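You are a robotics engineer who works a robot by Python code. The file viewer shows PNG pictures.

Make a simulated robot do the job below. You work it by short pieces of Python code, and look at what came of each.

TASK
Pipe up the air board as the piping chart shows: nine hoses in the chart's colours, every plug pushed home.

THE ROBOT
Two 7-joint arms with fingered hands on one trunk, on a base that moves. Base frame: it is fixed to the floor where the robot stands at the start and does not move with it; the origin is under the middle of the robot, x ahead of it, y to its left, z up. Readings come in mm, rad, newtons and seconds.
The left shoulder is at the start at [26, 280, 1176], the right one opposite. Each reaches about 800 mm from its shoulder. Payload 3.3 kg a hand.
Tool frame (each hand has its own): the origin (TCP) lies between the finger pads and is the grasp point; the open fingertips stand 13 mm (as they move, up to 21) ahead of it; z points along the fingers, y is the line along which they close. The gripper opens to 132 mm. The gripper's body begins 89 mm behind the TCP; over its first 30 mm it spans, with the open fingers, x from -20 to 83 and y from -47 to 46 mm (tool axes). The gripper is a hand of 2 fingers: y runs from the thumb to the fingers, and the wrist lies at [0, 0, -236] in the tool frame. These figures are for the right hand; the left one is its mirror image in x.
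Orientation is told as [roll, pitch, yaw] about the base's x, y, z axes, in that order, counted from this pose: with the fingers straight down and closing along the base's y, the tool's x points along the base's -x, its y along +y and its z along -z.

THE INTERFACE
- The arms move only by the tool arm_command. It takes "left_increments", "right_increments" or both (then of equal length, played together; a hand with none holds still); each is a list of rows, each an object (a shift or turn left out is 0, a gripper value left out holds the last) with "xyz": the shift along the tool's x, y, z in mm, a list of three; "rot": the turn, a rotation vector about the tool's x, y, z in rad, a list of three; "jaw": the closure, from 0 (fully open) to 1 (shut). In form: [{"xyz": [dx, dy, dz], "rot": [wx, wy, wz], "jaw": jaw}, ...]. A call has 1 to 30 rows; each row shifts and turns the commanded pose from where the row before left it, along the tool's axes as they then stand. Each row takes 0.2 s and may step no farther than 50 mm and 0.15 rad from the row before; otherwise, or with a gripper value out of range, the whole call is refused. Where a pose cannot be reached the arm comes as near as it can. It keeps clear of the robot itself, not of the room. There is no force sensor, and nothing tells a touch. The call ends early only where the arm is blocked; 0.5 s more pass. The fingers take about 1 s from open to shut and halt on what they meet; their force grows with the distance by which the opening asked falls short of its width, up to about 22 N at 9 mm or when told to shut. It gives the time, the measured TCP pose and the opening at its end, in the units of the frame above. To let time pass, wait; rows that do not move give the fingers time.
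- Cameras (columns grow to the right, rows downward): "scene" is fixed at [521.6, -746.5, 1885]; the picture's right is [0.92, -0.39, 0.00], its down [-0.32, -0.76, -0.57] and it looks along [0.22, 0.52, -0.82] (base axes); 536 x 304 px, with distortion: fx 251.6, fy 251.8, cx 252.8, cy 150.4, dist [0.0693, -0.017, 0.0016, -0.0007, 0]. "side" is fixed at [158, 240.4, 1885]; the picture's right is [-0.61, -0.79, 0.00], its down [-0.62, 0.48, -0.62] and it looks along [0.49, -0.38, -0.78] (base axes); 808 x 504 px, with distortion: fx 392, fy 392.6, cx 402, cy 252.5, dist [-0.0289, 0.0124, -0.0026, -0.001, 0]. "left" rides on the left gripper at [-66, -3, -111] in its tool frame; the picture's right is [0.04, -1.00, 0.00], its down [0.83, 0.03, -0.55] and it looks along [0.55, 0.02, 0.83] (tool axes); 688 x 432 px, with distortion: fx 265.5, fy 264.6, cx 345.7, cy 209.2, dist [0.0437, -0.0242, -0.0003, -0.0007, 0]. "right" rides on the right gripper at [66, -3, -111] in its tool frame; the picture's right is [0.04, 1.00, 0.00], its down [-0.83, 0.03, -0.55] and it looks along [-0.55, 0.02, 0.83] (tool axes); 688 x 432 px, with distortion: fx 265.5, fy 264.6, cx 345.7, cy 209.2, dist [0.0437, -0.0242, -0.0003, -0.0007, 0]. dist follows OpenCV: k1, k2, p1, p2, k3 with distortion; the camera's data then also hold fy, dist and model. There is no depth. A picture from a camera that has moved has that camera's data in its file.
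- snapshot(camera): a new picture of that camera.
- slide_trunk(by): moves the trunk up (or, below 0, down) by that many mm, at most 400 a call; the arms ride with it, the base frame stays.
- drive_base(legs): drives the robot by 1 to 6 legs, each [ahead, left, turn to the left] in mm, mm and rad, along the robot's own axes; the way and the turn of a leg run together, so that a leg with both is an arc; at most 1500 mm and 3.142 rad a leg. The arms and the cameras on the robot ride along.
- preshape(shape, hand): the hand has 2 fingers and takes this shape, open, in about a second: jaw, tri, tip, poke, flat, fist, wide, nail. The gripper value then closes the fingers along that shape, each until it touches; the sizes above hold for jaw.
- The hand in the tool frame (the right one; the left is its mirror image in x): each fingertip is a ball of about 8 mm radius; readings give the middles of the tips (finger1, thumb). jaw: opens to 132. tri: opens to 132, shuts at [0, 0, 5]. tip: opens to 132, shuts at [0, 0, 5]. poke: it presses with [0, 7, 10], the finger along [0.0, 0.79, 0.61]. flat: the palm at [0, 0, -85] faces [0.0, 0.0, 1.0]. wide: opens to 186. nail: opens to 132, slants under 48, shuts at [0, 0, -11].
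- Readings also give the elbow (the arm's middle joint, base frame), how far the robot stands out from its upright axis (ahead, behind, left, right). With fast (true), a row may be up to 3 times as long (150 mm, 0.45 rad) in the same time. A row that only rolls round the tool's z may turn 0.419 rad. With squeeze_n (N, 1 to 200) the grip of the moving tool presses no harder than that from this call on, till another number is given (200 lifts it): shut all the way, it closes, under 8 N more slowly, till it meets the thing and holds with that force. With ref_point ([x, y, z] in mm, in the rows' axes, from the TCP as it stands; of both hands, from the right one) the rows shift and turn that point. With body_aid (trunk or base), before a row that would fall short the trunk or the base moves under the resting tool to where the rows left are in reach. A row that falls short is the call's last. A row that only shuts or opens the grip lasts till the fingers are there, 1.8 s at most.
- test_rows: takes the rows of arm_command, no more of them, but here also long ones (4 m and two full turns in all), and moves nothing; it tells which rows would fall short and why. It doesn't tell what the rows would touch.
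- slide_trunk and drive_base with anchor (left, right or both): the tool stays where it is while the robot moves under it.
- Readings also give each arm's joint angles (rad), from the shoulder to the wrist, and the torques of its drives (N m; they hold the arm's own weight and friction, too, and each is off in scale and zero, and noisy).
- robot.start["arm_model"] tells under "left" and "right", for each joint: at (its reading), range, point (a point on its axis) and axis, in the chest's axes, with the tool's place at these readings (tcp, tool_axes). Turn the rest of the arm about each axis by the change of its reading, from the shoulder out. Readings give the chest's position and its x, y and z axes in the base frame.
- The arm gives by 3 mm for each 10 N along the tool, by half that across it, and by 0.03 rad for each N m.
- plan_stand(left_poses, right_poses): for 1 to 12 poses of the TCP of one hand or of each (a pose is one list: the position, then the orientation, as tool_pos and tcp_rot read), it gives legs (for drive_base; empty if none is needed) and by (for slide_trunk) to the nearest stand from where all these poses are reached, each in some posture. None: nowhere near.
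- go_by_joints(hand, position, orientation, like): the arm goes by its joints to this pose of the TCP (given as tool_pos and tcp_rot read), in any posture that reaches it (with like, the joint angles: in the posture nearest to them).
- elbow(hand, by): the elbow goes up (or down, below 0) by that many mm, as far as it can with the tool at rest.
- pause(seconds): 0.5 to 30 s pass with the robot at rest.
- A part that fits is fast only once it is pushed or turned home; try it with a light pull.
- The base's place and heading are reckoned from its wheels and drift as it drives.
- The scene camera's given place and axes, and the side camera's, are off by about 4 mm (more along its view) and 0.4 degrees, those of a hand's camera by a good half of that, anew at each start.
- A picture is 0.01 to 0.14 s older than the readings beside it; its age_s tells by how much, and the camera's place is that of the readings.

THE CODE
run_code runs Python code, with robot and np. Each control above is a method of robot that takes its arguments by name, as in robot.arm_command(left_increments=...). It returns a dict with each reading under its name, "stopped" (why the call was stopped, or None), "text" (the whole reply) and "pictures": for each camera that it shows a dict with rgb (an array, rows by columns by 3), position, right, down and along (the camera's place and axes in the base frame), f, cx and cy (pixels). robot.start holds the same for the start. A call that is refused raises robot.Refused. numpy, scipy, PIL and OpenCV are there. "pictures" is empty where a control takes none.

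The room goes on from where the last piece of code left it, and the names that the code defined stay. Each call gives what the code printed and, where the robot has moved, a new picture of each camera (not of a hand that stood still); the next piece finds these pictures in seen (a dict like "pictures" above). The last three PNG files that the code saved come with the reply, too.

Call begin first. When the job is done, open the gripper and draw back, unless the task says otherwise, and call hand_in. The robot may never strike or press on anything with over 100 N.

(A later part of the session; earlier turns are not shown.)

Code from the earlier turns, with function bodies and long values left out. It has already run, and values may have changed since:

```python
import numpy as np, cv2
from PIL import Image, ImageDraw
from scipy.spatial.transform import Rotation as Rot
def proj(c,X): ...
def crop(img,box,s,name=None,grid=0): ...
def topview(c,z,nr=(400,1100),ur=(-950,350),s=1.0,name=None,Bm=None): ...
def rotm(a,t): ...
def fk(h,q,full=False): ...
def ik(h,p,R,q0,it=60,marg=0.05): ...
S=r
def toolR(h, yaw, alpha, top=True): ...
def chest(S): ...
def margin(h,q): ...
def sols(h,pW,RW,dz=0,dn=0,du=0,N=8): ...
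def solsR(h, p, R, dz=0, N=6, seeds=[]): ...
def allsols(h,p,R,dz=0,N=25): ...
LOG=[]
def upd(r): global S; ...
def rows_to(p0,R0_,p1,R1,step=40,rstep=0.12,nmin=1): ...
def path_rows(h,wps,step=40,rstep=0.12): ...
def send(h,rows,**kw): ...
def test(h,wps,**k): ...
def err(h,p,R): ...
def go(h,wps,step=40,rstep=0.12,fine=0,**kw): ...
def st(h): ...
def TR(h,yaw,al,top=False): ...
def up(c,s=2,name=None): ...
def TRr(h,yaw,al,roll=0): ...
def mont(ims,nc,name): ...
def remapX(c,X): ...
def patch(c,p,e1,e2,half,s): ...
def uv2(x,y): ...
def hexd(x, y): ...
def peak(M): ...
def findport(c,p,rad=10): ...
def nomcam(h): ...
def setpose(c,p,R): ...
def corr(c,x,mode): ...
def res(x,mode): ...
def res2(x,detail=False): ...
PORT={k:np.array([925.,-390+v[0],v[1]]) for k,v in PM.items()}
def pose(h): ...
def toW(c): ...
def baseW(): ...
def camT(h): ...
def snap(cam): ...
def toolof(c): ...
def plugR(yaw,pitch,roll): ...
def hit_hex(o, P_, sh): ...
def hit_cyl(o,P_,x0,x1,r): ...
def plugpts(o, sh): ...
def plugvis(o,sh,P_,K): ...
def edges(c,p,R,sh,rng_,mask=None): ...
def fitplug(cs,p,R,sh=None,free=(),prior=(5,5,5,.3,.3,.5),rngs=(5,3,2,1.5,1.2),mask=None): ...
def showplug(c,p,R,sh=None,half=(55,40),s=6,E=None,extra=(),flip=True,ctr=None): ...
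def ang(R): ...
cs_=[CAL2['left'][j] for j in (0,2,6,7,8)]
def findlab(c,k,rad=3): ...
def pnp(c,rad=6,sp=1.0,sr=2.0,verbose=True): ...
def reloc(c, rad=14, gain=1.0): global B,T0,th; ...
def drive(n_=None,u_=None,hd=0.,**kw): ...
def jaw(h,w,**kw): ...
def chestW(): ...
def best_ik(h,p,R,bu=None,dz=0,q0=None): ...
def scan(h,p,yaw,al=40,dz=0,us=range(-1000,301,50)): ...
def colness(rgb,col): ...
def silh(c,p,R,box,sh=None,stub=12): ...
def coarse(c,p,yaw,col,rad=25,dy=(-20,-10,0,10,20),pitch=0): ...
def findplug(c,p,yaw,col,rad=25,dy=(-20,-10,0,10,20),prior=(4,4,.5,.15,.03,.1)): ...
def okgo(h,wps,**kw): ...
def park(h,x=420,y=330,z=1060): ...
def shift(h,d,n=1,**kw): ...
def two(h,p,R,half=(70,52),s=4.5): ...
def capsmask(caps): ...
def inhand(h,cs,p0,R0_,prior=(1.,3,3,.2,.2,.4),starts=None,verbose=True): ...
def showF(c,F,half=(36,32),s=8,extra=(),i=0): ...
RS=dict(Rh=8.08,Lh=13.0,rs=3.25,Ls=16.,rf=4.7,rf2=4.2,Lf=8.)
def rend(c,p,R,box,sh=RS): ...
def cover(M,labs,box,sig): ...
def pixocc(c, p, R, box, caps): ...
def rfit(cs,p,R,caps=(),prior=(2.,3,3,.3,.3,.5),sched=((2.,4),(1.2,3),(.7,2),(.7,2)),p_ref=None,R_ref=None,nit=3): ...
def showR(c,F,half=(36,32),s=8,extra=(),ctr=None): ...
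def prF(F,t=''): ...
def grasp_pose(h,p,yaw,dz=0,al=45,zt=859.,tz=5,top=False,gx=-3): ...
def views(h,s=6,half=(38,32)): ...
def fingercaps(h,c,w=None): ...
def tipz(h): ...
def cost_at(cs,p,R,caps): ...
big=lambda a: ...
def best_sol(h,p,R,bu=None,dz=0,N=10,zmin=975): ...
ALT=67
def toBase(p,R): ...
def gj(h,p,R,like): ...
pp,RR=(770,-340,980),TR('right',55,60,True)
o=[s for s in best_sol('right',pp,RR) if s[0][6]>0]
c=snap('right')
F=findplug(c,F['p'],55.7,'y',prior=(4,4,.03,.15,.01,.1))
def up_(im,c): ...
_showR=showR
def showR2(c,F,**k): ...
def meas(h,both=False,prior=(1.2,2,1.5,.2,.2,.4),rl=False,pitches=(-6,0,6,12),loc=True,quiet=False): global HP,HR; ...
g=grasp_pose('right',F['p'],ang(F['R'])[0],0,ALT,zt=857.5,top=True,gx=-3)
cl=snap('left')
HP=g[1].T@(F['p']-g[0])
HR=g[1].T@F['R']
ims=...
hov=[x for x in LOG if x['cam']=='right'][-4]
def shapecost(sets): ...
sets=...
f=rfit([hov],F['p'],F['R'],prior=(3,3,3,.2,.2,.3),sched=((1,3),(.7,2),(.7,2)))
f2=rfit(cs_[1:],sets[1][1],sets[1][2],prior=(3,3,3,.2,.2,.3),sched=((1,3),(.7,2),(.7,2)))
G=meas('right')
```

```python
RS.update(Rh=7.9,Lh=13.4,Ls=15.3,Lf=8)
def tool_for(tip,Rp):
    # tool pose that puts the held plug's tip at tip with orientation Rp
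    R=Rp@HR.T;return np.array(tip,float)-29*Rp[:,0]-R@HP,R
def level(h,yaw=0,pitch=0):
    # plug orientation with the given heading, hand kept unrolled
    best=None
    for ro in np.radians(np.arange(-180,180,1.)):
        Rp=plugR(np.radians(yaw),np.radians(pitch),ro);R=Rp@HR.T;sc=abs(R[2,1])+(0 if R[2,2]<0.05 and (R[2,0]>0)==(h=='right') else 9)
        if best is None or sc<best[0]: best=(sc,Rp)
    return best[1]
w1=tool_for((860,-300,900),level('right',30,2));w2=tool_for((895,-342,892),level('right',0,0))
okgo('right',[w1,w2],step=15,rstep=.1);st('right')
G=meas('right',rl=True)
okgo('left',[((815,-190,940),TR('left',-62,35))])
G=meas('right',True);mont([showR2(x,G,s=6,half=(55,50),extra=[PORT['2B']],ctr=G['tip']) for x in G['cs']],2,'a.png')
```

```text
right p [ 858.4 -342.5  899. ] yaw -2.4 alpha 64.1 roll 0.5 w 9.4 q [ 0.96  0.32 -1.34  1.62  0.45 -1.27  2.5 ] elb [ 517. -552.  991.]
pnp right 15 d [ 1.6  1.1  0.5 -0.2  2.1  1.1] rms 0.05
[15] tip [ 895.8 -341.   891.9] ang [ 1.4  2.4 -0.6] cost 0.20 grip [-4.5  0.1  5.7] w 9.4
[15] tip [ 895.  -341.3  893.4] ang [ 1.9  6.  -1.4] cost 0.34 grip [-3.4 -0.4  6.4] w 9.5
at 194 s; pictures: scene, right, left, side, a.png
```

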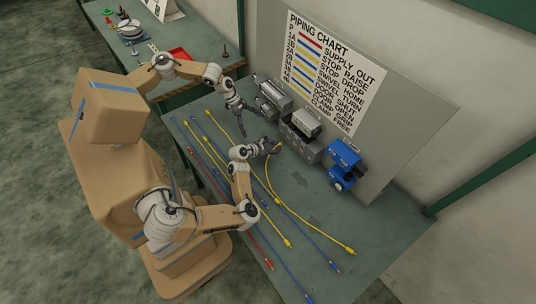

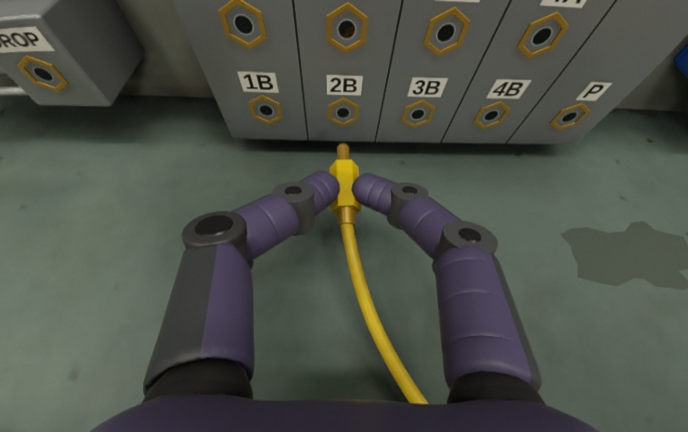

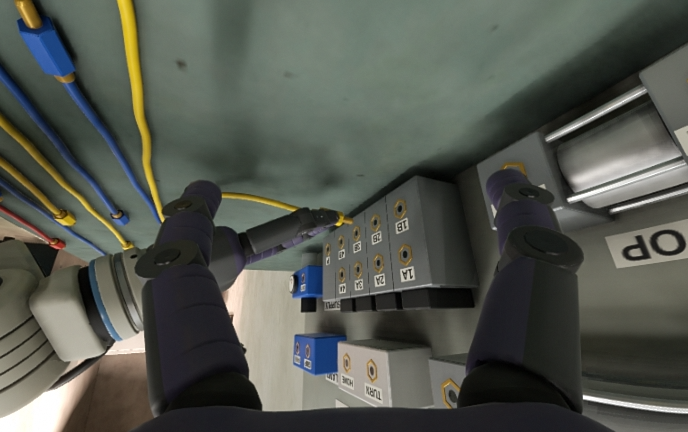

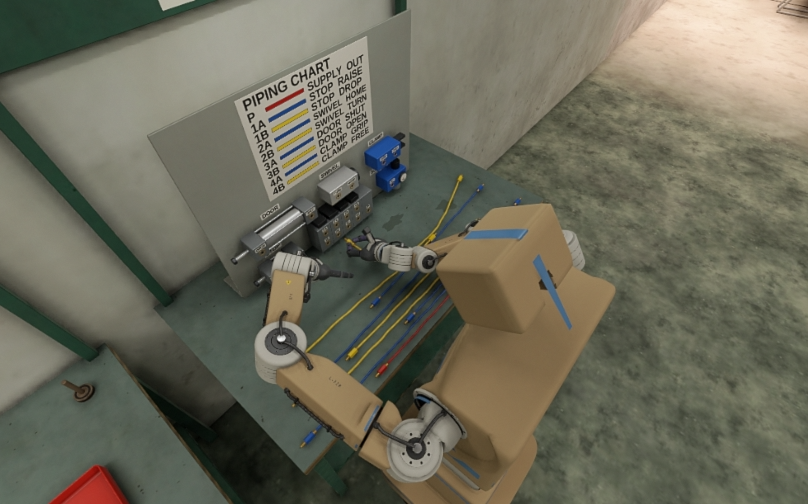

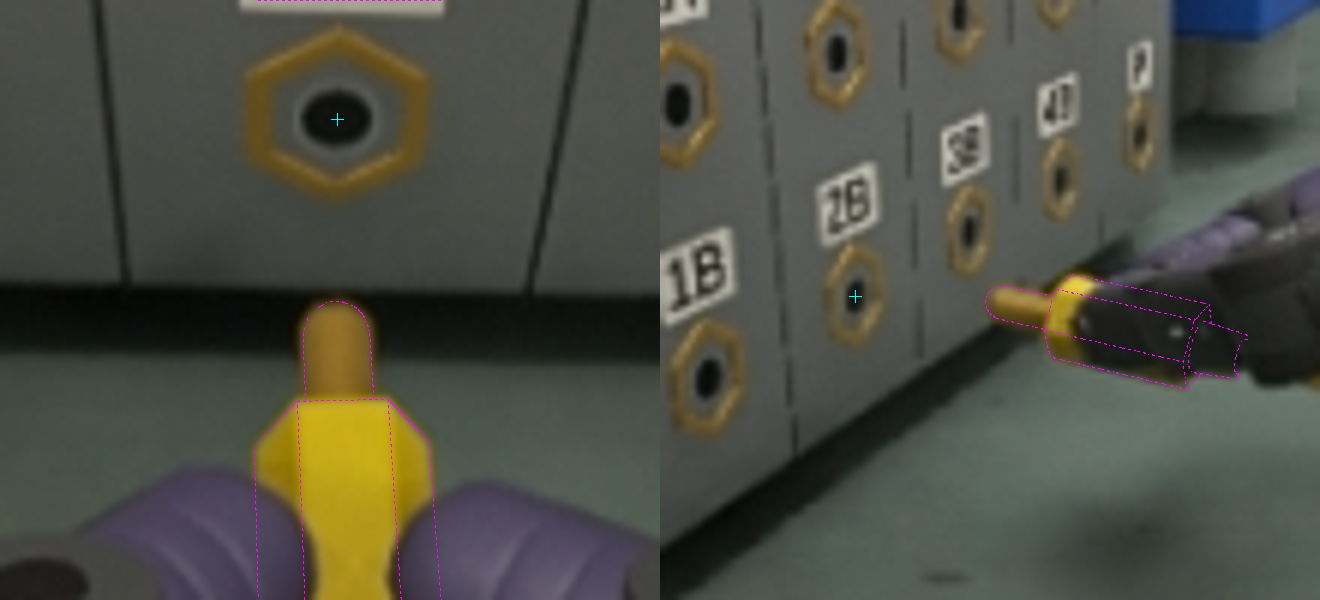

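```python
d=PORT['2B']+[-6,0,0.2]-G['tip'];R=pose('right')[1]
rows=[{'xyz':list(map(float,R.T@(d*[.4,.5,.5])))}]*2+[{'xyz':list(map(float,R.T@(d*[.2,0,0])))}]+[{'xyz':list(map(float,R.T@[4,0,0]))}]*4
send('right',rows)
c=pnp(snap('right'));cl=pnp(snap('left'));st('right')
def look(c,X,half=(55,50),s=6,extra=()):
    m=proj(c,X).round().astype(int);box=np.array((m[0]-half[0],m[1]-half[1],m[0]+half[0],m[1]+half[1]));im=crop(c['rgb'],tuple(box),s);d=ImageDraw.Draw(im)
    for X_ in extra:
        q=(proj(c,X_)+.5-box[:2])*s;d.line([q[0]-6,q[1],q[0]+6,q[1]],fill=(0,255,255));d.line([q[0],q[1]-6,q[0],q[1]+6],fill=(0,255,255))
    return im.rotate(180) if c['down'][2]>0 else im
mont([look(x,PORT['2B']-[15,0,0],extra=[PORT['2B']]) for x in(c,cl)],2,'a.png')
```

```text
pnp right 15 d [-0.4  0.3  0.7 -1.5  1.1  0.2] rms 0.13
pnp left 8 d [-0.9 -0.6 -0.1 -1.1  0.7  0.2] rms 0.06
right p [ 895.4 -343.8  894.9] yaw -2.4 alpha 64.1 roll 0.5 w 8.9 q [ 0.95  0.25 -1.2   1.44  0.3  -1.14  2.52] elb [ 521. -537.  988.]
at 196 s; pictures: scene, right, side, a.png
```

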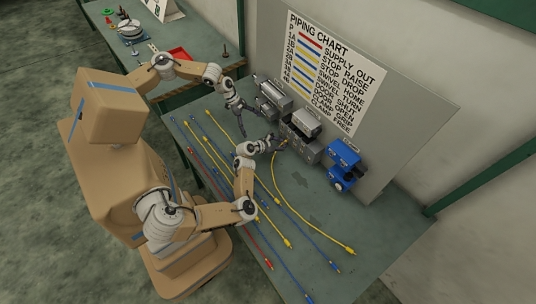

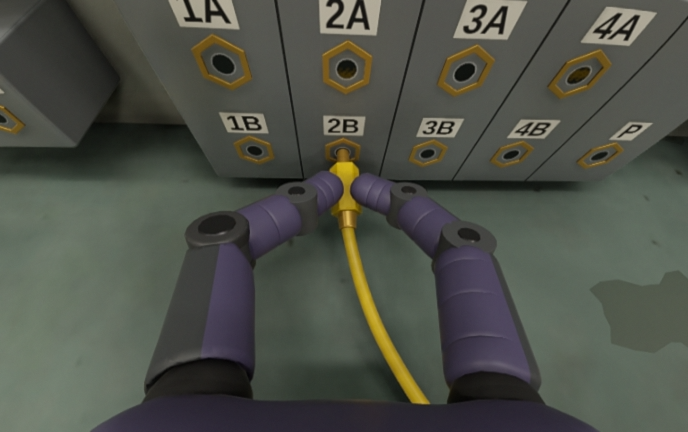

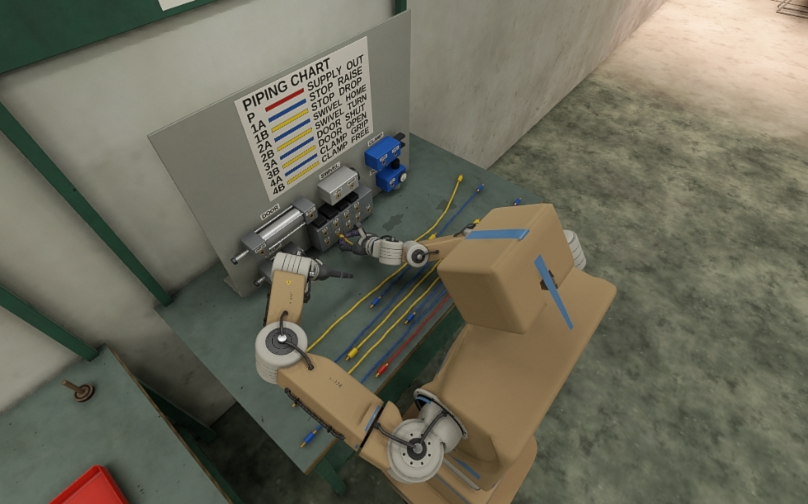

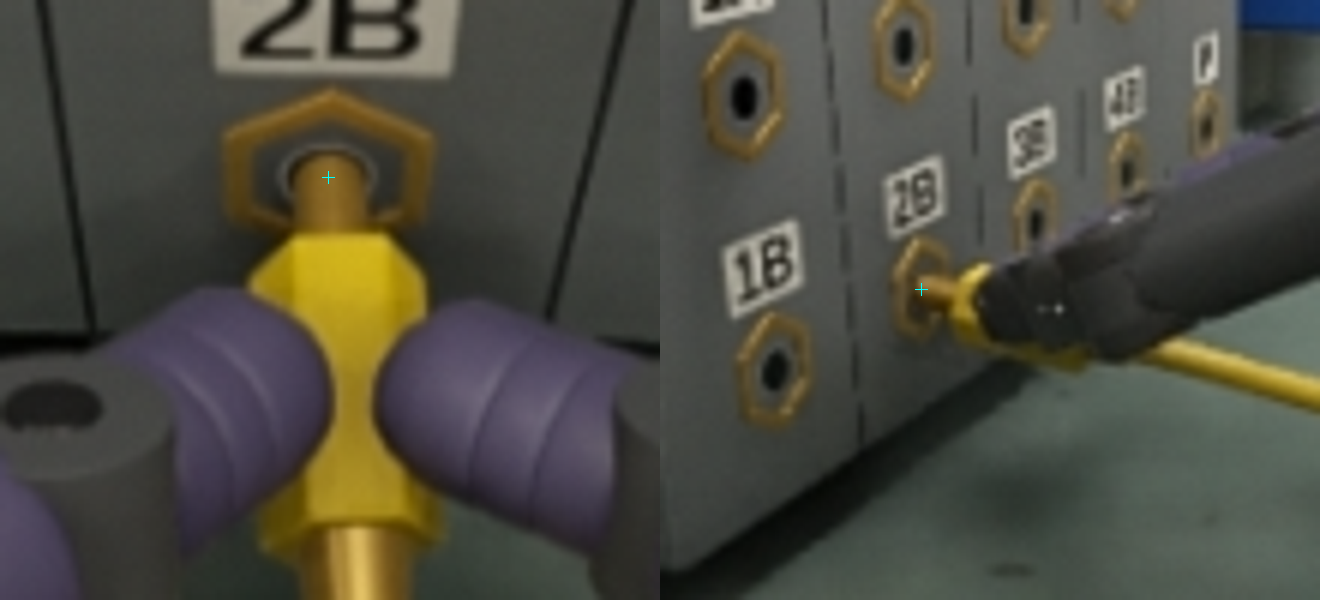

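```python
c=pnp(snap('right'));cl=pnp(snap('left'));print(S['time_s'],S['right_gripper_width'],S['right_fingertips'])
caps=fingercaps('right',c)
for pt in(5,12,18):
    R=plugR(np.radians(2),np.radians(pt),0);f=rfit([c,cl],PORT['2B']-24*R[:,0],R,caps,prior=(3,2,2,.2,.2,.3));prF(f)
tp,tR=toolof(c);print(f['R'].T@(tp+4.8*tR[:,2]-f['p']))
mont([showR2(x,f,s=6,half=(55,50),extra=[PORT['2B']]) for x in (c,cl)],2,'a.png')
```

```text
pnp right 15 d [-0.4  0.3  0.7 -1.5  1.2  0.2] rms 0.13
pnp left 9 d [-1.  -0.7 -0.3 -1.6  0.2  0.7] rms 0.06
195.9 8.9 [[-0.6, 9.0, 4.7], [0.6, -10.7, 2.9]]
 p [ 903.9 -343.3  884.6] tip [ 932.9 -342.5  883.9] ang [ 1.6 -1.3 -0.6] cost 0.64 sdtip [0.08 0.04 0.11]
 p [ 901.5 -343.3  886.3] tip [ 930.  -341.9  891.2] ang [ 2.9  9.6 -0.3] cost 0.61 sdtip [0.06 0.05 0.1 ]
 p [ 901.5 -343.3  886.4] tip [ 930.  -341.9  891.2] ang [ 2.9  9.6 -0.1] cost 0.61 sdtip [0.06 0.05 0.1 ]
[-1.85 -0.01  7.29]
at 196 s; pictures: a.png
```

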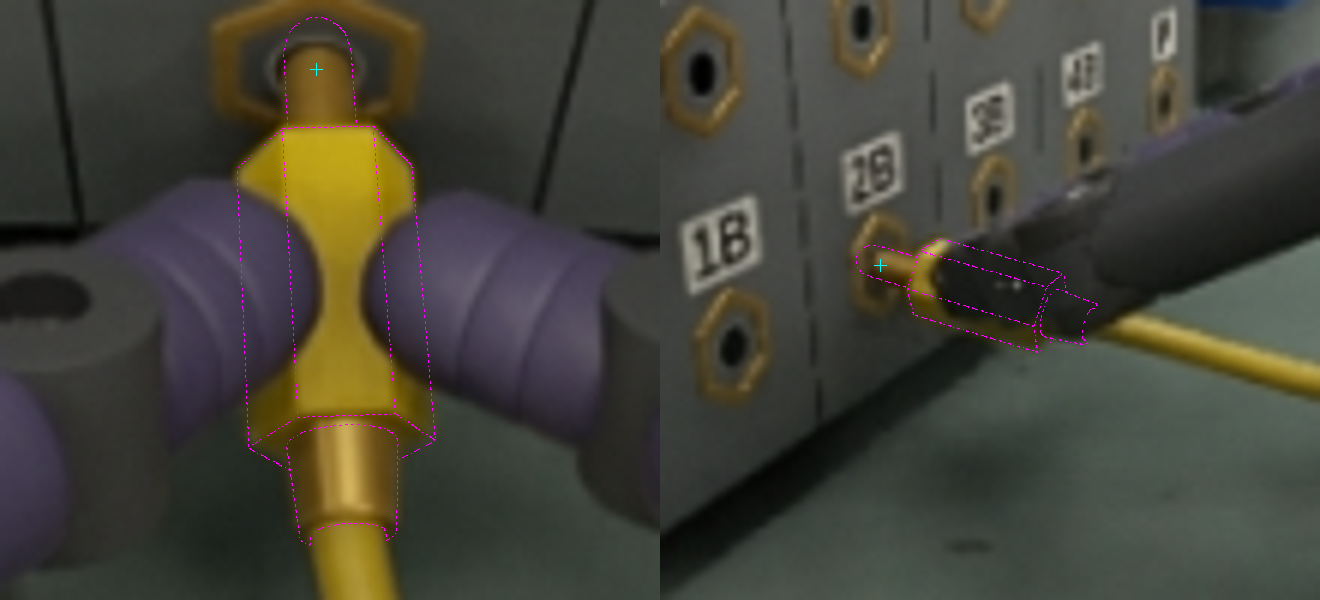

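```python
R=pose('right')[1]
rows=[{'xyz':list(map(float,R.T@v))} for v in ([1,0.5,2.5],[3,0.4,1.8],[4,0,0],[4,0,0],[2,0,0])]
send('right',rows);st('right');print(S['right_fingertips'],S['right_joint torques'])
c=pnp(snap('right'));cl=pnp(snap('left'))
mont([look(x,PORT['2B']-[15,0,0],extra=[PORT['2B']]) for x in(c,cl)],2,'a.png')
```

```text
right p [ 910.1 -343.3  904. ] yaw -2.2 alpha 64.3 roll -0.0 w 7.9 q [ 0.96  0.21 -1.15  1.37  0.26 -1.11  2.51] elb [ 523. -523.  988.]
[[0.1, 6.4, 2.6], [0.5, -6.6, 1.2]] [11.55, -1.53, 3.06, -0.23, -0.23, 0.36, -0.06]
pnp right 17 d [-0.3 -0.8  0.9 -0.3  2.6 -0.1] rms 0.09
pnp left 7 d [-0.9 -0.5 -0.3 -1.6  0.5  0.1] rms 0.05
at 197 s; pictures: scene, right, side, a.png
```

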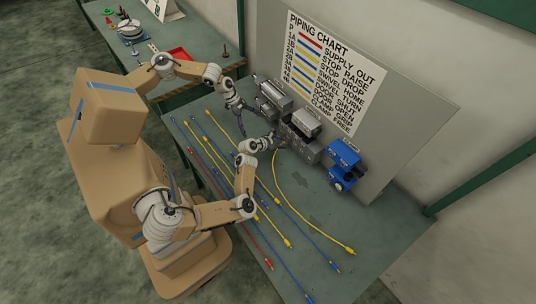

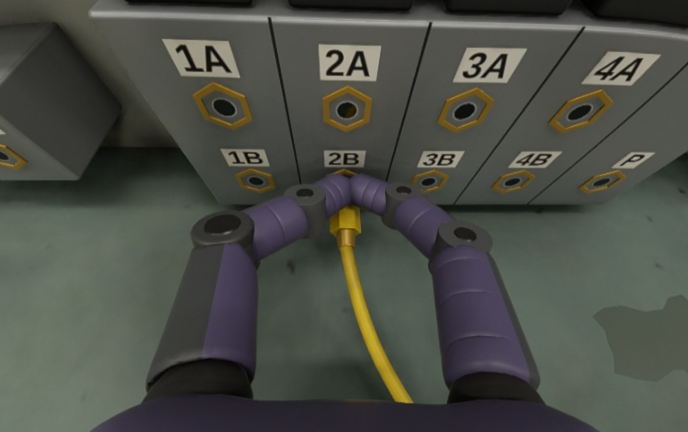

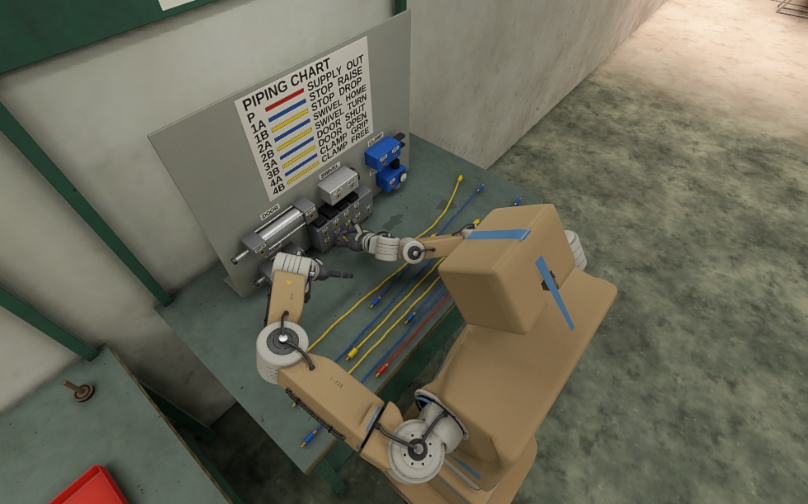

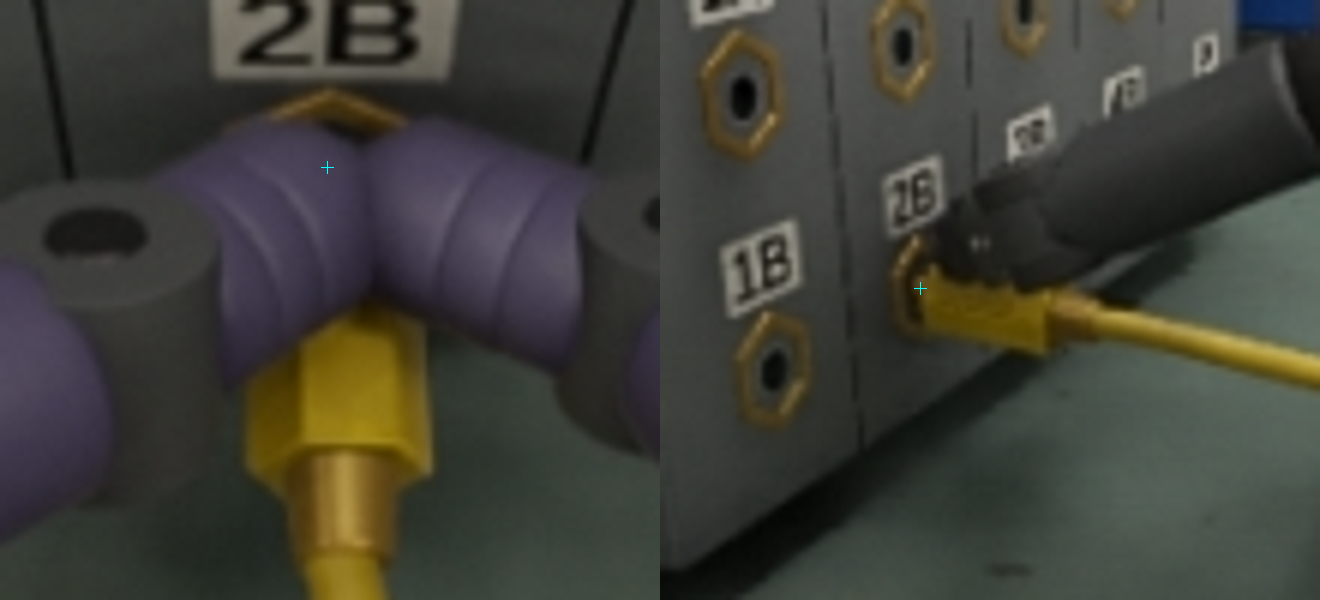

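```python
jaw('right',30);shift('right',[-14,0,2],2)
def seat(k,cs,guess=(0,0,0),caps=(),rolls=(0,)):
    L=[]
    for gap in(1,4,8):
      for ro in rolls:
        R=plugR(0,0,np.radians(ro));L.append(rfit(cs,PORT[k]-[13.4+gap,0,0],R,caps,prior=(4,.4,.4,.03,.03,.4),sched=((1.6,4),(1.,3),(.7,2)),nit=2))
    f=min(L,key=lambda f:f['cost']);f=rfit(cs,f['p'],f['R'],caps,prior=(4,.4,.4,.05,.05,.4),sched=((1.,3),(.7,2)))
    print(k,'gap %.1f'%(925-13.4-f['p'][0]),'off',(f['p']-PORT[k])[1:].round(1),'ang',ang(f['R']).round(1),'cost %.2f'%f['cost']);return f
c=pnp(snap('right'));cl=pnp(snap('left'));st('right')
f=seat('2B',[c,cl],caps=fingercaps('right',c),rolls=(-15,0,15));f1=seat('2B',[c],caps=fingercaps('right',c),rolls=(-15,0,15))
mont([showR2(x,f,s=6,half=(55,50),extra=[PORT['2B']]) for x in (c,cl)]+[look(x,PORT['2B']-[15,0,0]) for x in(c,cl)],2,'a.png')
```

```text
pnp right 17 d [-0.4 -0.4  1.1  0.2  1.4  1.2] rms 0.09
pnp left 8 d [-0.2 -0.3 -0.7 -1.1  1.1  0.5] rms 0.05
right p [ 898.5 -343.3  900.7] yaw -2.3 alpha 64.2 roll 0.1 w 30.0 q [ 0.95  0.24 -1.18  1.44  0.3  -1.15  2.5 ] elb [ 521. -530.  987.]
2B gap 4.6 off [-0.4 -0.6] ang [1.3 2.4 5.9] cost 0.19
2B gap 4.6 off [-0.4 -0.5] ang [1.3 2.2 5.9] cost 0.19
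at 199 s; pictures: scene, right, side, a.png
```

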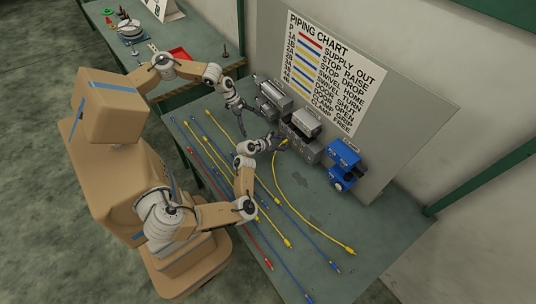

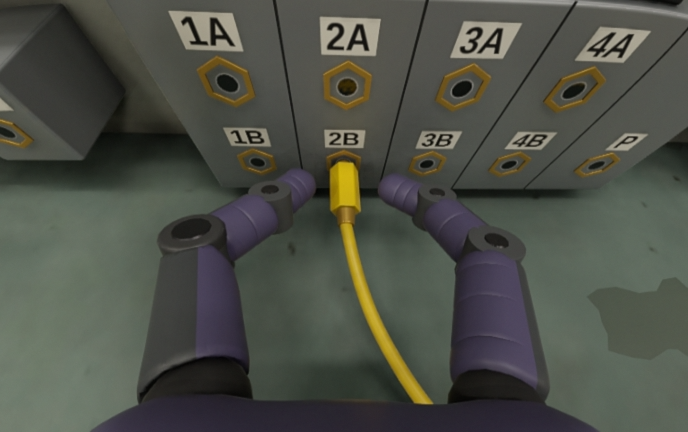

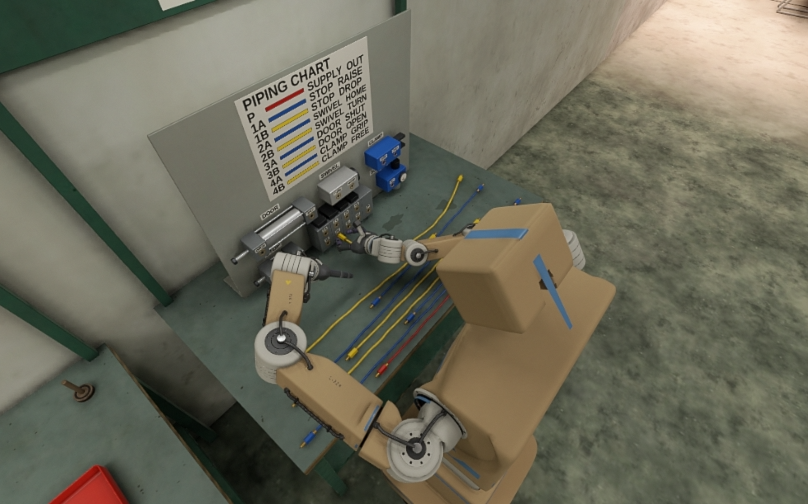

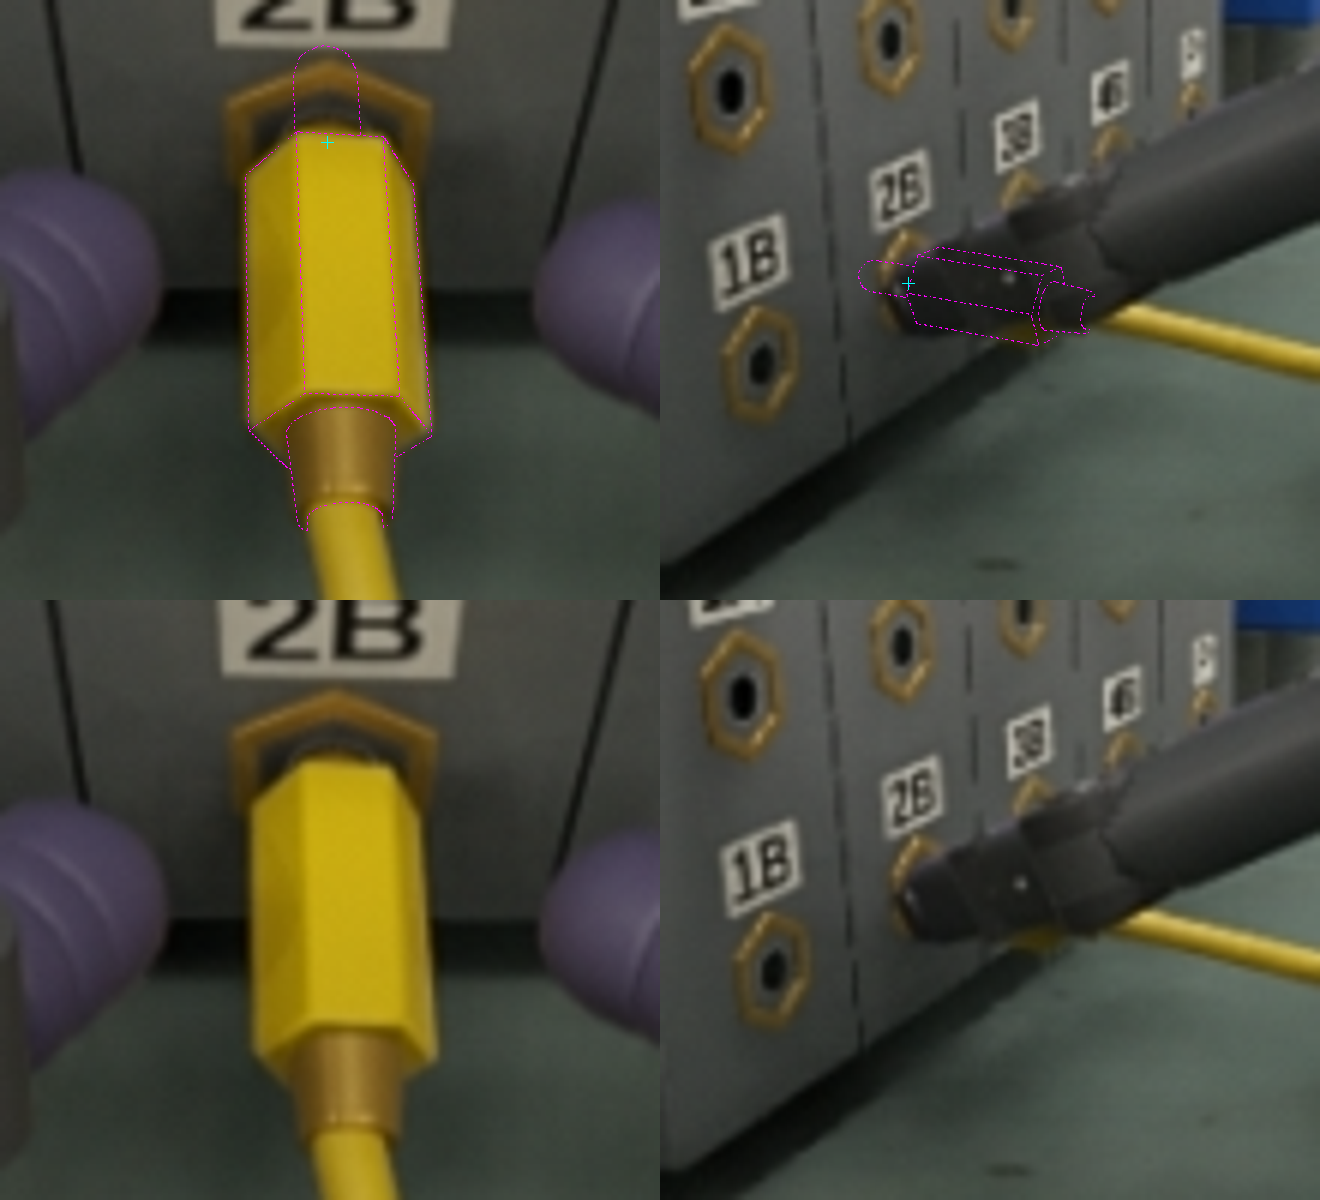

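```python
def tipsW(h,c):
    tp,tR=toolof(c);return tp+tR@[0,0,tipz(h)]
jaw('right',24)
d=f['p']+[-5,0,-.2]-tipsW('right',c);print(d);shift('right',d,2)
c=pnp(snap('right'));d=f['p']+[-5,0,-.2]-tipsW('right',c);print(d)
send('right',[{'jaw':1.0}],squeeze_n=8);send('right',[{'jaw':1.0}],squeeze_n=200);upd(robot.pause(seconds=.5))
ims=[]
for i in range(4):
    c=pnp(snap('right'),verbose=False);f=seat('2B',[c],caps=fingercaps('right',c),rolls=(0,20,-20));print('  tips',tipsW('right',c).round(1),S['right_gripper_width'],S['right_fingertips'],S['right_joint torques'])
    ims.append(look(c,PORT['2B']-[15,0,0],half=(40,45),s=4))
    if i<3: shift('right',[3,0,0],1)
mont(ims,4,'a.png')
```

```text
[ 0.24  0.41 -9.42]
pnp right 13 d [-0.7 -0.4 -0.3 -2.3  0.1 -0.9] rms 0.06
[0.22 0.93 0.51]
2B gap 4.0 off [-1.1 -1.1] ang [ 2.8  2.3 13.2] cost 0.24
  tips [ 902.4 -343.   889.2] 12.0 [[-0.1, 11.9, 4.3], [0.2, -12.9, 4.4]] [14.79, -0.94, 5.03, 2.73, 0.55, 0.04, -0.04]
2B gap 2.6 off [-1.1 -2.6] ang [ 2.9  3.6 12.5] cost 0.25
  tips [ 902.7 -342.7  889.3] 12.0 [[-0.1, 11.9, 4.3], [0.2, -12.9, 4.4]] [16.78, -1.65, 6.16, 2.18, 0.63, 0.84, -0.04]
2B gap 3.2 off [-0.9 -2.2] ang [ 2.3  3.8 13.8] cost 0.24
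  tips [ 903.6 -342.4  888.7] 12.4 [[0.5, 12.3, 4.9], [0.6, -12.6, 3.4]] [17.86, -0.89, 7.05, 2.01, 0.88, 1.39, -0.06]
2B gap 0.9 off [-0.6 -1.9] ang [ 1.9  2.7 15.3] cost 0.30
  tips [ 906.5 -342.1  888.6] 12.6 [[0.5, 12.3, 4.9], [0.6, -12.6, 3.4]] [18.59, 0.09, 7.3, 1.7, 0.95, 1.33, -0.07]
at 205 s; pictures: scene, right, side, a.png
```

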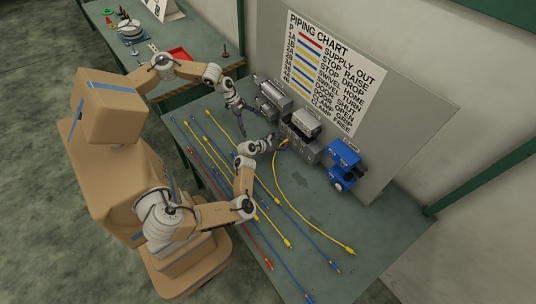

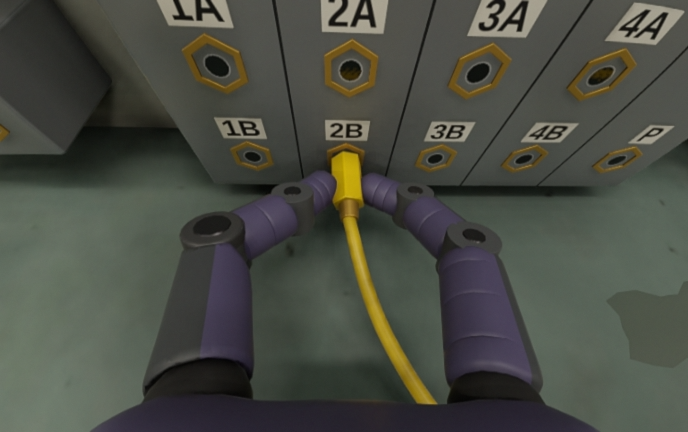

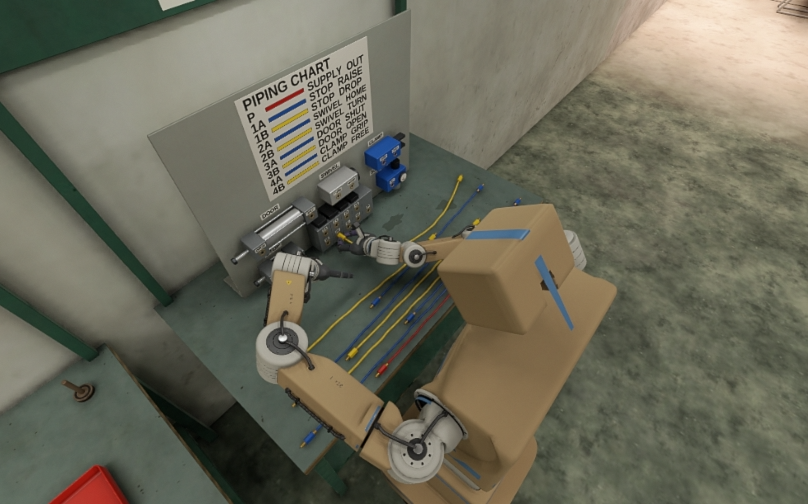

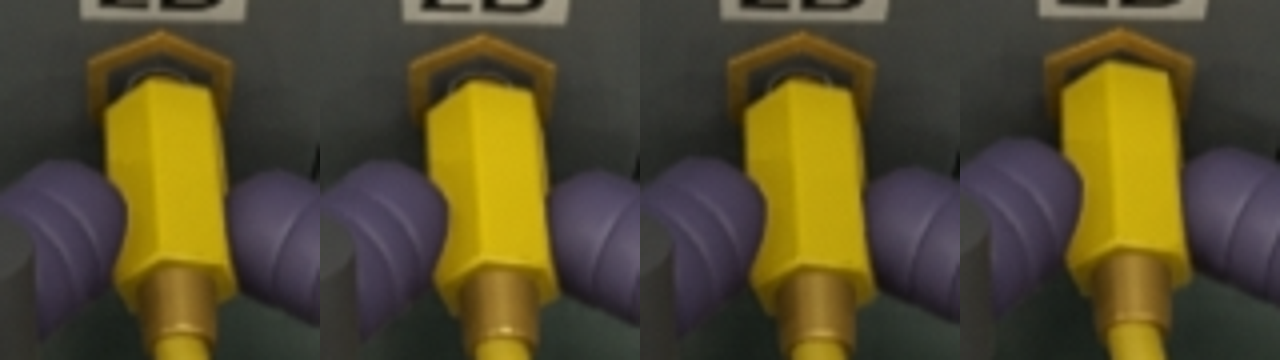

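```python
ims=[]
for dd in(3,-8,-5):
    shift('right',[dd,0,0],2)
    c=pnp(snap('right'),verbose=False);f=seat('2B',[c],caps=fingercaps('right',c),rolls=(0,20,-20));print('  tips',tipsW('right',c).round(1),S['right_gripper_width'],S['right_joint torques'])
    ims.append(look(c,PORT['2B']-[15,0,0],half=(40,45),s=4))
shift('right',[3,0,0],1);jaw('right',28);shift('right',[-25,0,15],3)
c=pnp(snap('right'));cl=pnp(snap('left'));f=seat('2B',[c,cl],caps=fingercaps('right',c),rolls=(0,20,-20))
ims.append(look(c,PORT['2B']-[15,0,0],half=(40,45),s=4));ims.append(look(cl,PORT['2B']-[15,0,0],half=(32,36),s=5));ims.append(showR2(cl,f,half=(32,36),s=5))
mont(ims,3,'a.png')
```

```text
2B gap -0.4 off [-0.6 -1.7] ang [ 1.7  1.6 15.5] cost 0.29
  tips [ 908.5 -342.   888.7] 12.7 [19.81, -0.07, 7.99, 0.89, 1.07, 1.86, -0.11]
2B gap -1.3 off [-0.6 -2.5] ang [ 1.8  2.  14.4] cost 0.28
  tips [ 907.1 -342.3  889.1] 12.3 [15.12, -0.62, 4.74, 3.4, 0.67, 0.0, -0.12]
2B gap 0.8 off [-0.8 -1.5] ang [ 2.2  1.3 15.3] cost 0.24
  tips [ 904.9 -342.8  889.2] 11.8 [12.88, -1.15, 3.42, 3.54, 0.35, -0.82, -0.06]
pnp right 17 d [-1.  -0.4  0.8 -1.3  1.6 -0. ] rms 0.05
pnp left 9 d [-0.1 -0.5 -0.9 -0.9  1.1  0.4] rms 0.04
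2B gap 2.1 off [-0.7 -0. ] ang [ 1.9 -0.  15.8] cost 0.23
at 209 s; pictures: scene, right, side, a.png
```

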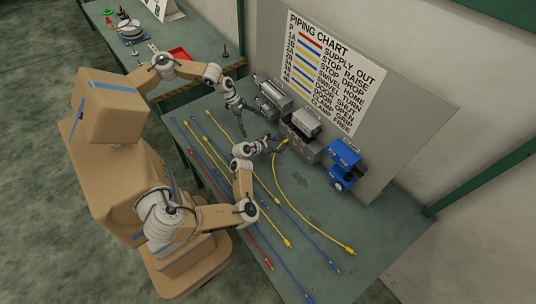

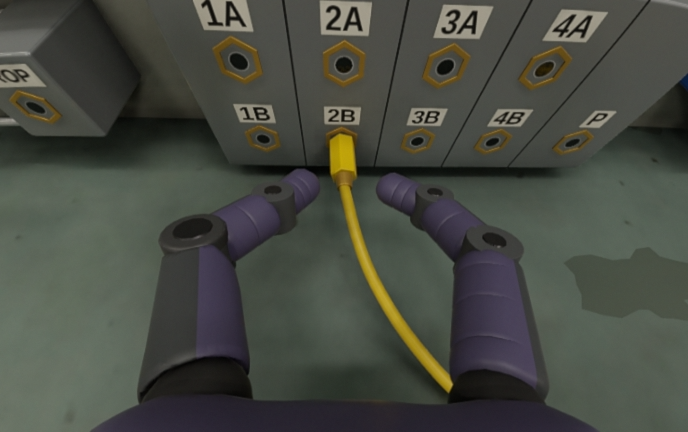

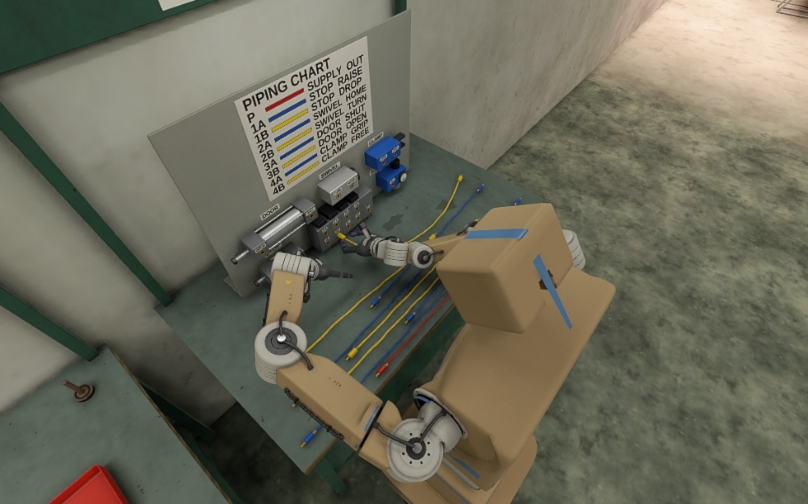

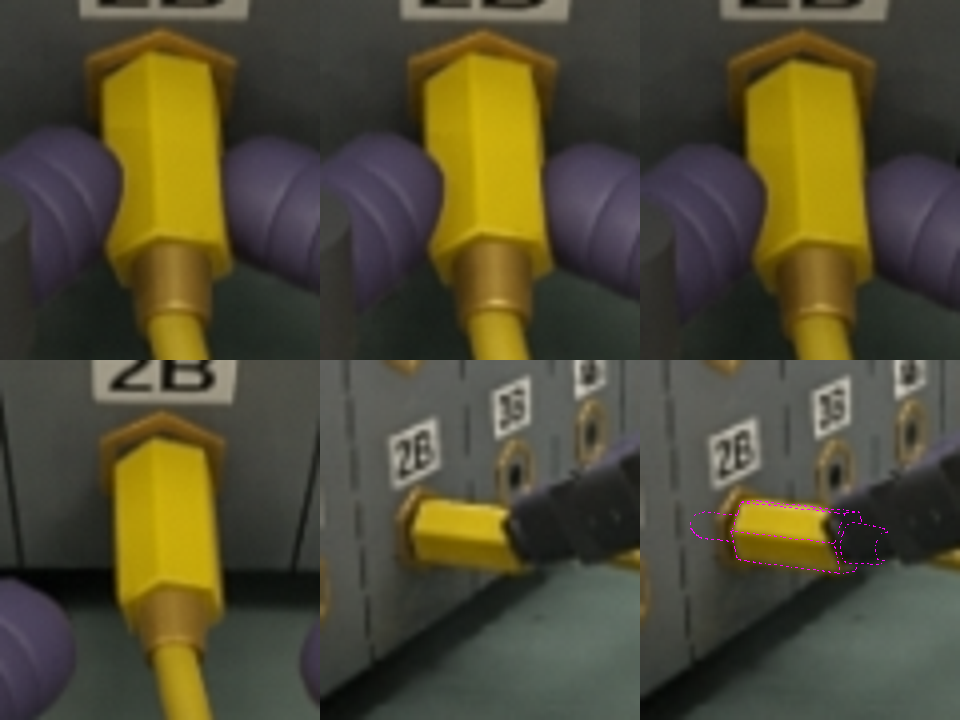

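```python
def seat(k,cs,caps=(),rolls=(0,20,-20),gaps=(1,5),tag=''):
    L=[];Ls=RS['Ls'];RS['Ls']=3.2
    try:
        for gap in gaps:
          for ro in rolls:
            R=plugR(0,0,np.radians(ro));L.append(rfit(cs,PORT[k]-[13.4+gap,0,0],R,caps,prior=(4,.4,.015,.04,.004,.4),sched=((1.6,4),(1.,3),(.7,2)),nit=2))
        f=min(L,key=lambda f:f['cost']);p=f['p'].copy();p[2]=PORT[k][2];Rr=f['R'].copy()
        f=rfit(cs,p,f['R'],caps,prior=(4,.4,.015,.04,.004,.4),sched=((1.,3),(.7,2)))
    finally: RS['Ls']=Ls
    f['gap']=925-13.4-f['p'][0]
    print(tag,k,'gap %.1f'%f['gap'],'off',(f['p']-PORT[k])[1:].round(1),'ang',ang(f['R']).round(1),'cost %.2f'%f['cost']);return f
rc=[x for x in LOG if x['cam']=='right'][-10:]
for x in rc:
    x=pnp(x,verbose=False);f=seat('2B',[x],fingercaps('right',x,12),rolls=(10,),tag=str(x['id']))
f=seat('2B',[cl],fingercaps('right',c),rolls=(15,),tag='left')
```

```text
82 2B gap 5.0 off [-0.4 -0. ] ang [1.2 1.9 6.1] cost 0.17
84 2B gap 5.1 off [-0.4 -0. ] ang [1.2 1.6 6.1] cost 0.18
85 2B gap 4.9 off [-1.1 -0. ] ang [ 3.1  1.2 13.6] cost 0.26
86 2B gap 4.9 off [-1. -0.] ang [ 2.8  0.9 13.8] cost 0.28
87 2B gap 5.1 off [-0.9 -0. ] ang [ 2.5  1.6 14.6] cost 0.28
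88 2B gap 2.5 off [-0.6 -0. ] ang [ 2.1  1.4 15.8] cost 0.30
89 2B gap 0.9 off [-0.6 -0. ] ang [ 1.9  0.6 15.8] cost 0.28
90 2B gap 0.8 off [-0.6 -0. ] ang [ 2.   0.3 15.5] cost 0.29
91 2B gap 2.0 off [-0.8 -0. ] ang [ 2.5  0.6 16.2] cost 0.25
92 2B gap 2.1 off [-0.7 -0. ] ang [ 1.8  0.2 15.7] cost 0.17
left 2B gap 2.0 off [-0.6  0. ] ang [-4.1 -1.5 16.1] cost 0.30
at 209 s; pictures: none, as the robot has not moved
```

```python
jaw('right',24)
c=pnp(snap('right'),verbose=False);tgt=PORT['2B']+[-13.4-2-4,0,0]
shift('right',tgt-tipsW('right',c)+[0,0,0],4);c=pnp(snap('right'),verbose=False);d=tgt-tipsW('right',c);print(d);shift('right',d)
send('right',[{'jaw':1.0}],squeeze_n=8);send('right',[{'jaw':1.0}],squeeze_n=200)
for dd in(0,4,3,3,-9):
    if dd: shift('right',[dd,0,0],2)
    c=pnp(snap('right'),verbose=False);f=seat('2B',[c],fingercaps('right',c,12),rolls=(15,),gaps=(1,));print('  tips',tipsW('right',c).round(1),S['right_gripper_width'],S['right_joint torques'])
jaw('right',28);shift('right',[-25,0,15],3)
c=pnp(snap('right'));f=seat('2B',[c],fingercaps('right',c));cl=pnp(snap('left'))
mont([look(c,PORT['2B']-[15,0,0],half=(40,45),s=4),look(cl,PORT['2B']-[15,0,0],half=(32,36),s=5)],2,'a.png')
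```

```text
[ 0.27 -0.81  0.17]
 2B gap 1.9 off [-0.7 -0. ] ang [ 2.   0.1 18.9] cost 0.24
  tips [ 906.1 -342.2  890.8] 11.0 [15.49, -1.4, 4.7, 3.41, 0.62, 0.01, -0.03]
 2B gap 1.8 off [-0.5  0. ] ang [ 1.5 -0.1 19.2] cost 0.27
  tips [ 906.9 -341.7  890.8] 11.2 [17.79, -1.63, 6.21, 2.75, 0.73, 1.18, -0.07]
 2B gap 1.3 off [-0.7  0. ] ang [ 1.9 -0.6 20.2] cost 0.29
  tips [ 907.8 -341.7  890.9] 11.6 [19.11, -1.13, 7.18, 1.98, 1.11, 1.56, -0.04]
 2B gap 0.4 off [-0.5  0. ] ang [ 1.4 -0.6 20.1] cost 0.30
  tips [ 909.4 -341.5  890.5] 11.6 [20.97, -0.57, 7.96, 1.7, 1.07, 1.83, -0.11]
 2B gap 0.5 off [-0.5 -0. ] ang [ 1.4 -0.3 20.5] cost 0.28
  tips [ 907.8 -341.8  890.6] 11.0 [14.92, -1.41, 4.08, 3.78, 0.42, -0.14, 0.0]
pnp right 18 d [ 0.5  0.1  1.3 -1.7  1.9 -1.5] rms 0.08
 2B gap 0.4 off [-0.5  0. ] ang [ 1.4 -0.5 20.2] cost 0.18
pnp left 9 d [-0.1 -0.6 -0.6 -0.8  1.3  0.7] rms 0.05
at 219 s; pictures: scene, side, a.png
```

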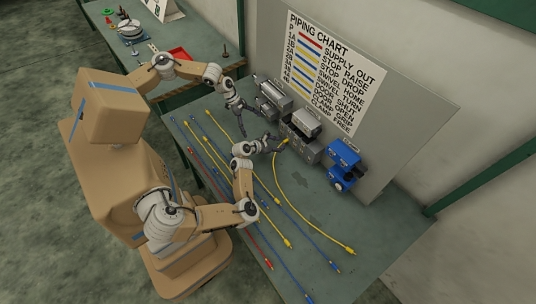

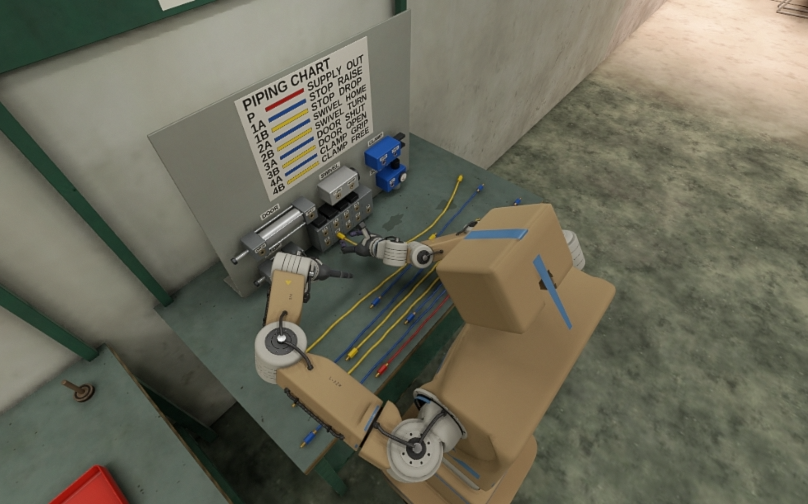

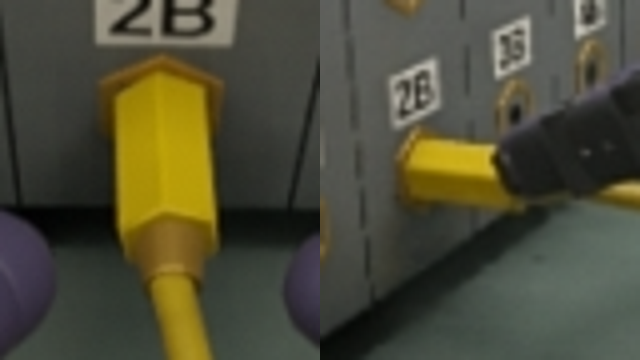

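```python
def regrip(h,k,gap,gx=-4,dz=0.):
    tgt=PORT[k]+[-13.4-gap+gx,0,dz]
    for i in range(3):
        c=pnp(snap(h),verbose=False);d=tgt-tipsW(h,c)
        if np.abs(d).max()<0.7: break
        shift(h,d,max(1,int(np.linalg.norm(d)/8)+1))
    send(h,[{'jaw':1.0}],squeeze_n=8);send(h,[{'jaw':1.0}],squeeze_n=200)
jaw('right',24);regrip('right','2B',0.4,gx=-5)
for dd in(0,7,3,2.5,-11):
    if dd: shift('right',[dd,0,0],2)
    c=pnp(snap('right'),verbose=False);f=seat('2B',[c],fingercaps('right',c,12),rolls=(20,),gaps=(1,));print('  tips',tipsW('right',c).round(1),S['right_gripper_width'],S['right_joint torques'])
jaw('right',28);shift('right',[-25,0,15],3)
c=pnp(snap('right'));f=seat('2B',[c],fingercaps('right',c));cl=pnp(snap('left'))
mont([look(c,PORT['2B']-[15,0,0],half=(40,45),s=4),look(cl,PORT['2B']-[15,0,0],half=(32,36),s=5)],2,'a.png')
```

```text
2B gap 0.4 off [-0.5  0. ] ang [ 1.4 -0.6 20.6] cost 0.25
  tips [ 907.1 -342.   890. ] 10.4 [16.42, -1.32, 5.37, 2.62, 0.66, 0.27, -0.01]
 2B gap 0.1 off [-0.4  0. ] ang [ 0.8 -1.1 20.9] cost 0.27
  tips [ 908.4 -341.4  890.3] 11.1 [21.44, -0.62, 8.18, 1.73, 1.21, 1.95, -0.04]
 2B gap 0.4 off [-0.2  0. ] ang [ 0.3 -0.5 21.6] cost 0.30
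  tips [ 909.4 -340.9  889.5] 11.6 [22.21, -0.41, 8.71, 1.09, 1.31, 2.51, -0.07]
 2B gap 0.4 off [-0.  0.] ang [ 0.2 -0.7 25.2] cost 0.33
  tips [ 910.  -340.5  889.5] 12.1 [24.8, -0.24, 9.21, 1.33, 1.57, 3.45, -0.11]
 2B gap 0.3 off [-0.1 -0. ] ang [ 0.2 -0.5 21.6] cost 0.32
  tips [ 908.2 -340.8  889.8] 11.6 [18.59, -1.44, 5.68, 3.76, 0.85, 1.12, -0.09]
pnp right 18 d [-0.2 -0.2  1.7 -0.1  3.3  0.2] rms 0.08
 2B gap 0.3 off [-0.1 -0. ] ang [ 0.1 -0.5 21.5] cost 0.20
pnp left 10 d [-0.2 -0.8 -0.5 -1.   1.2  1.1] rms 0.04
at 227 s; pictures: scene, right, side, a.png
```

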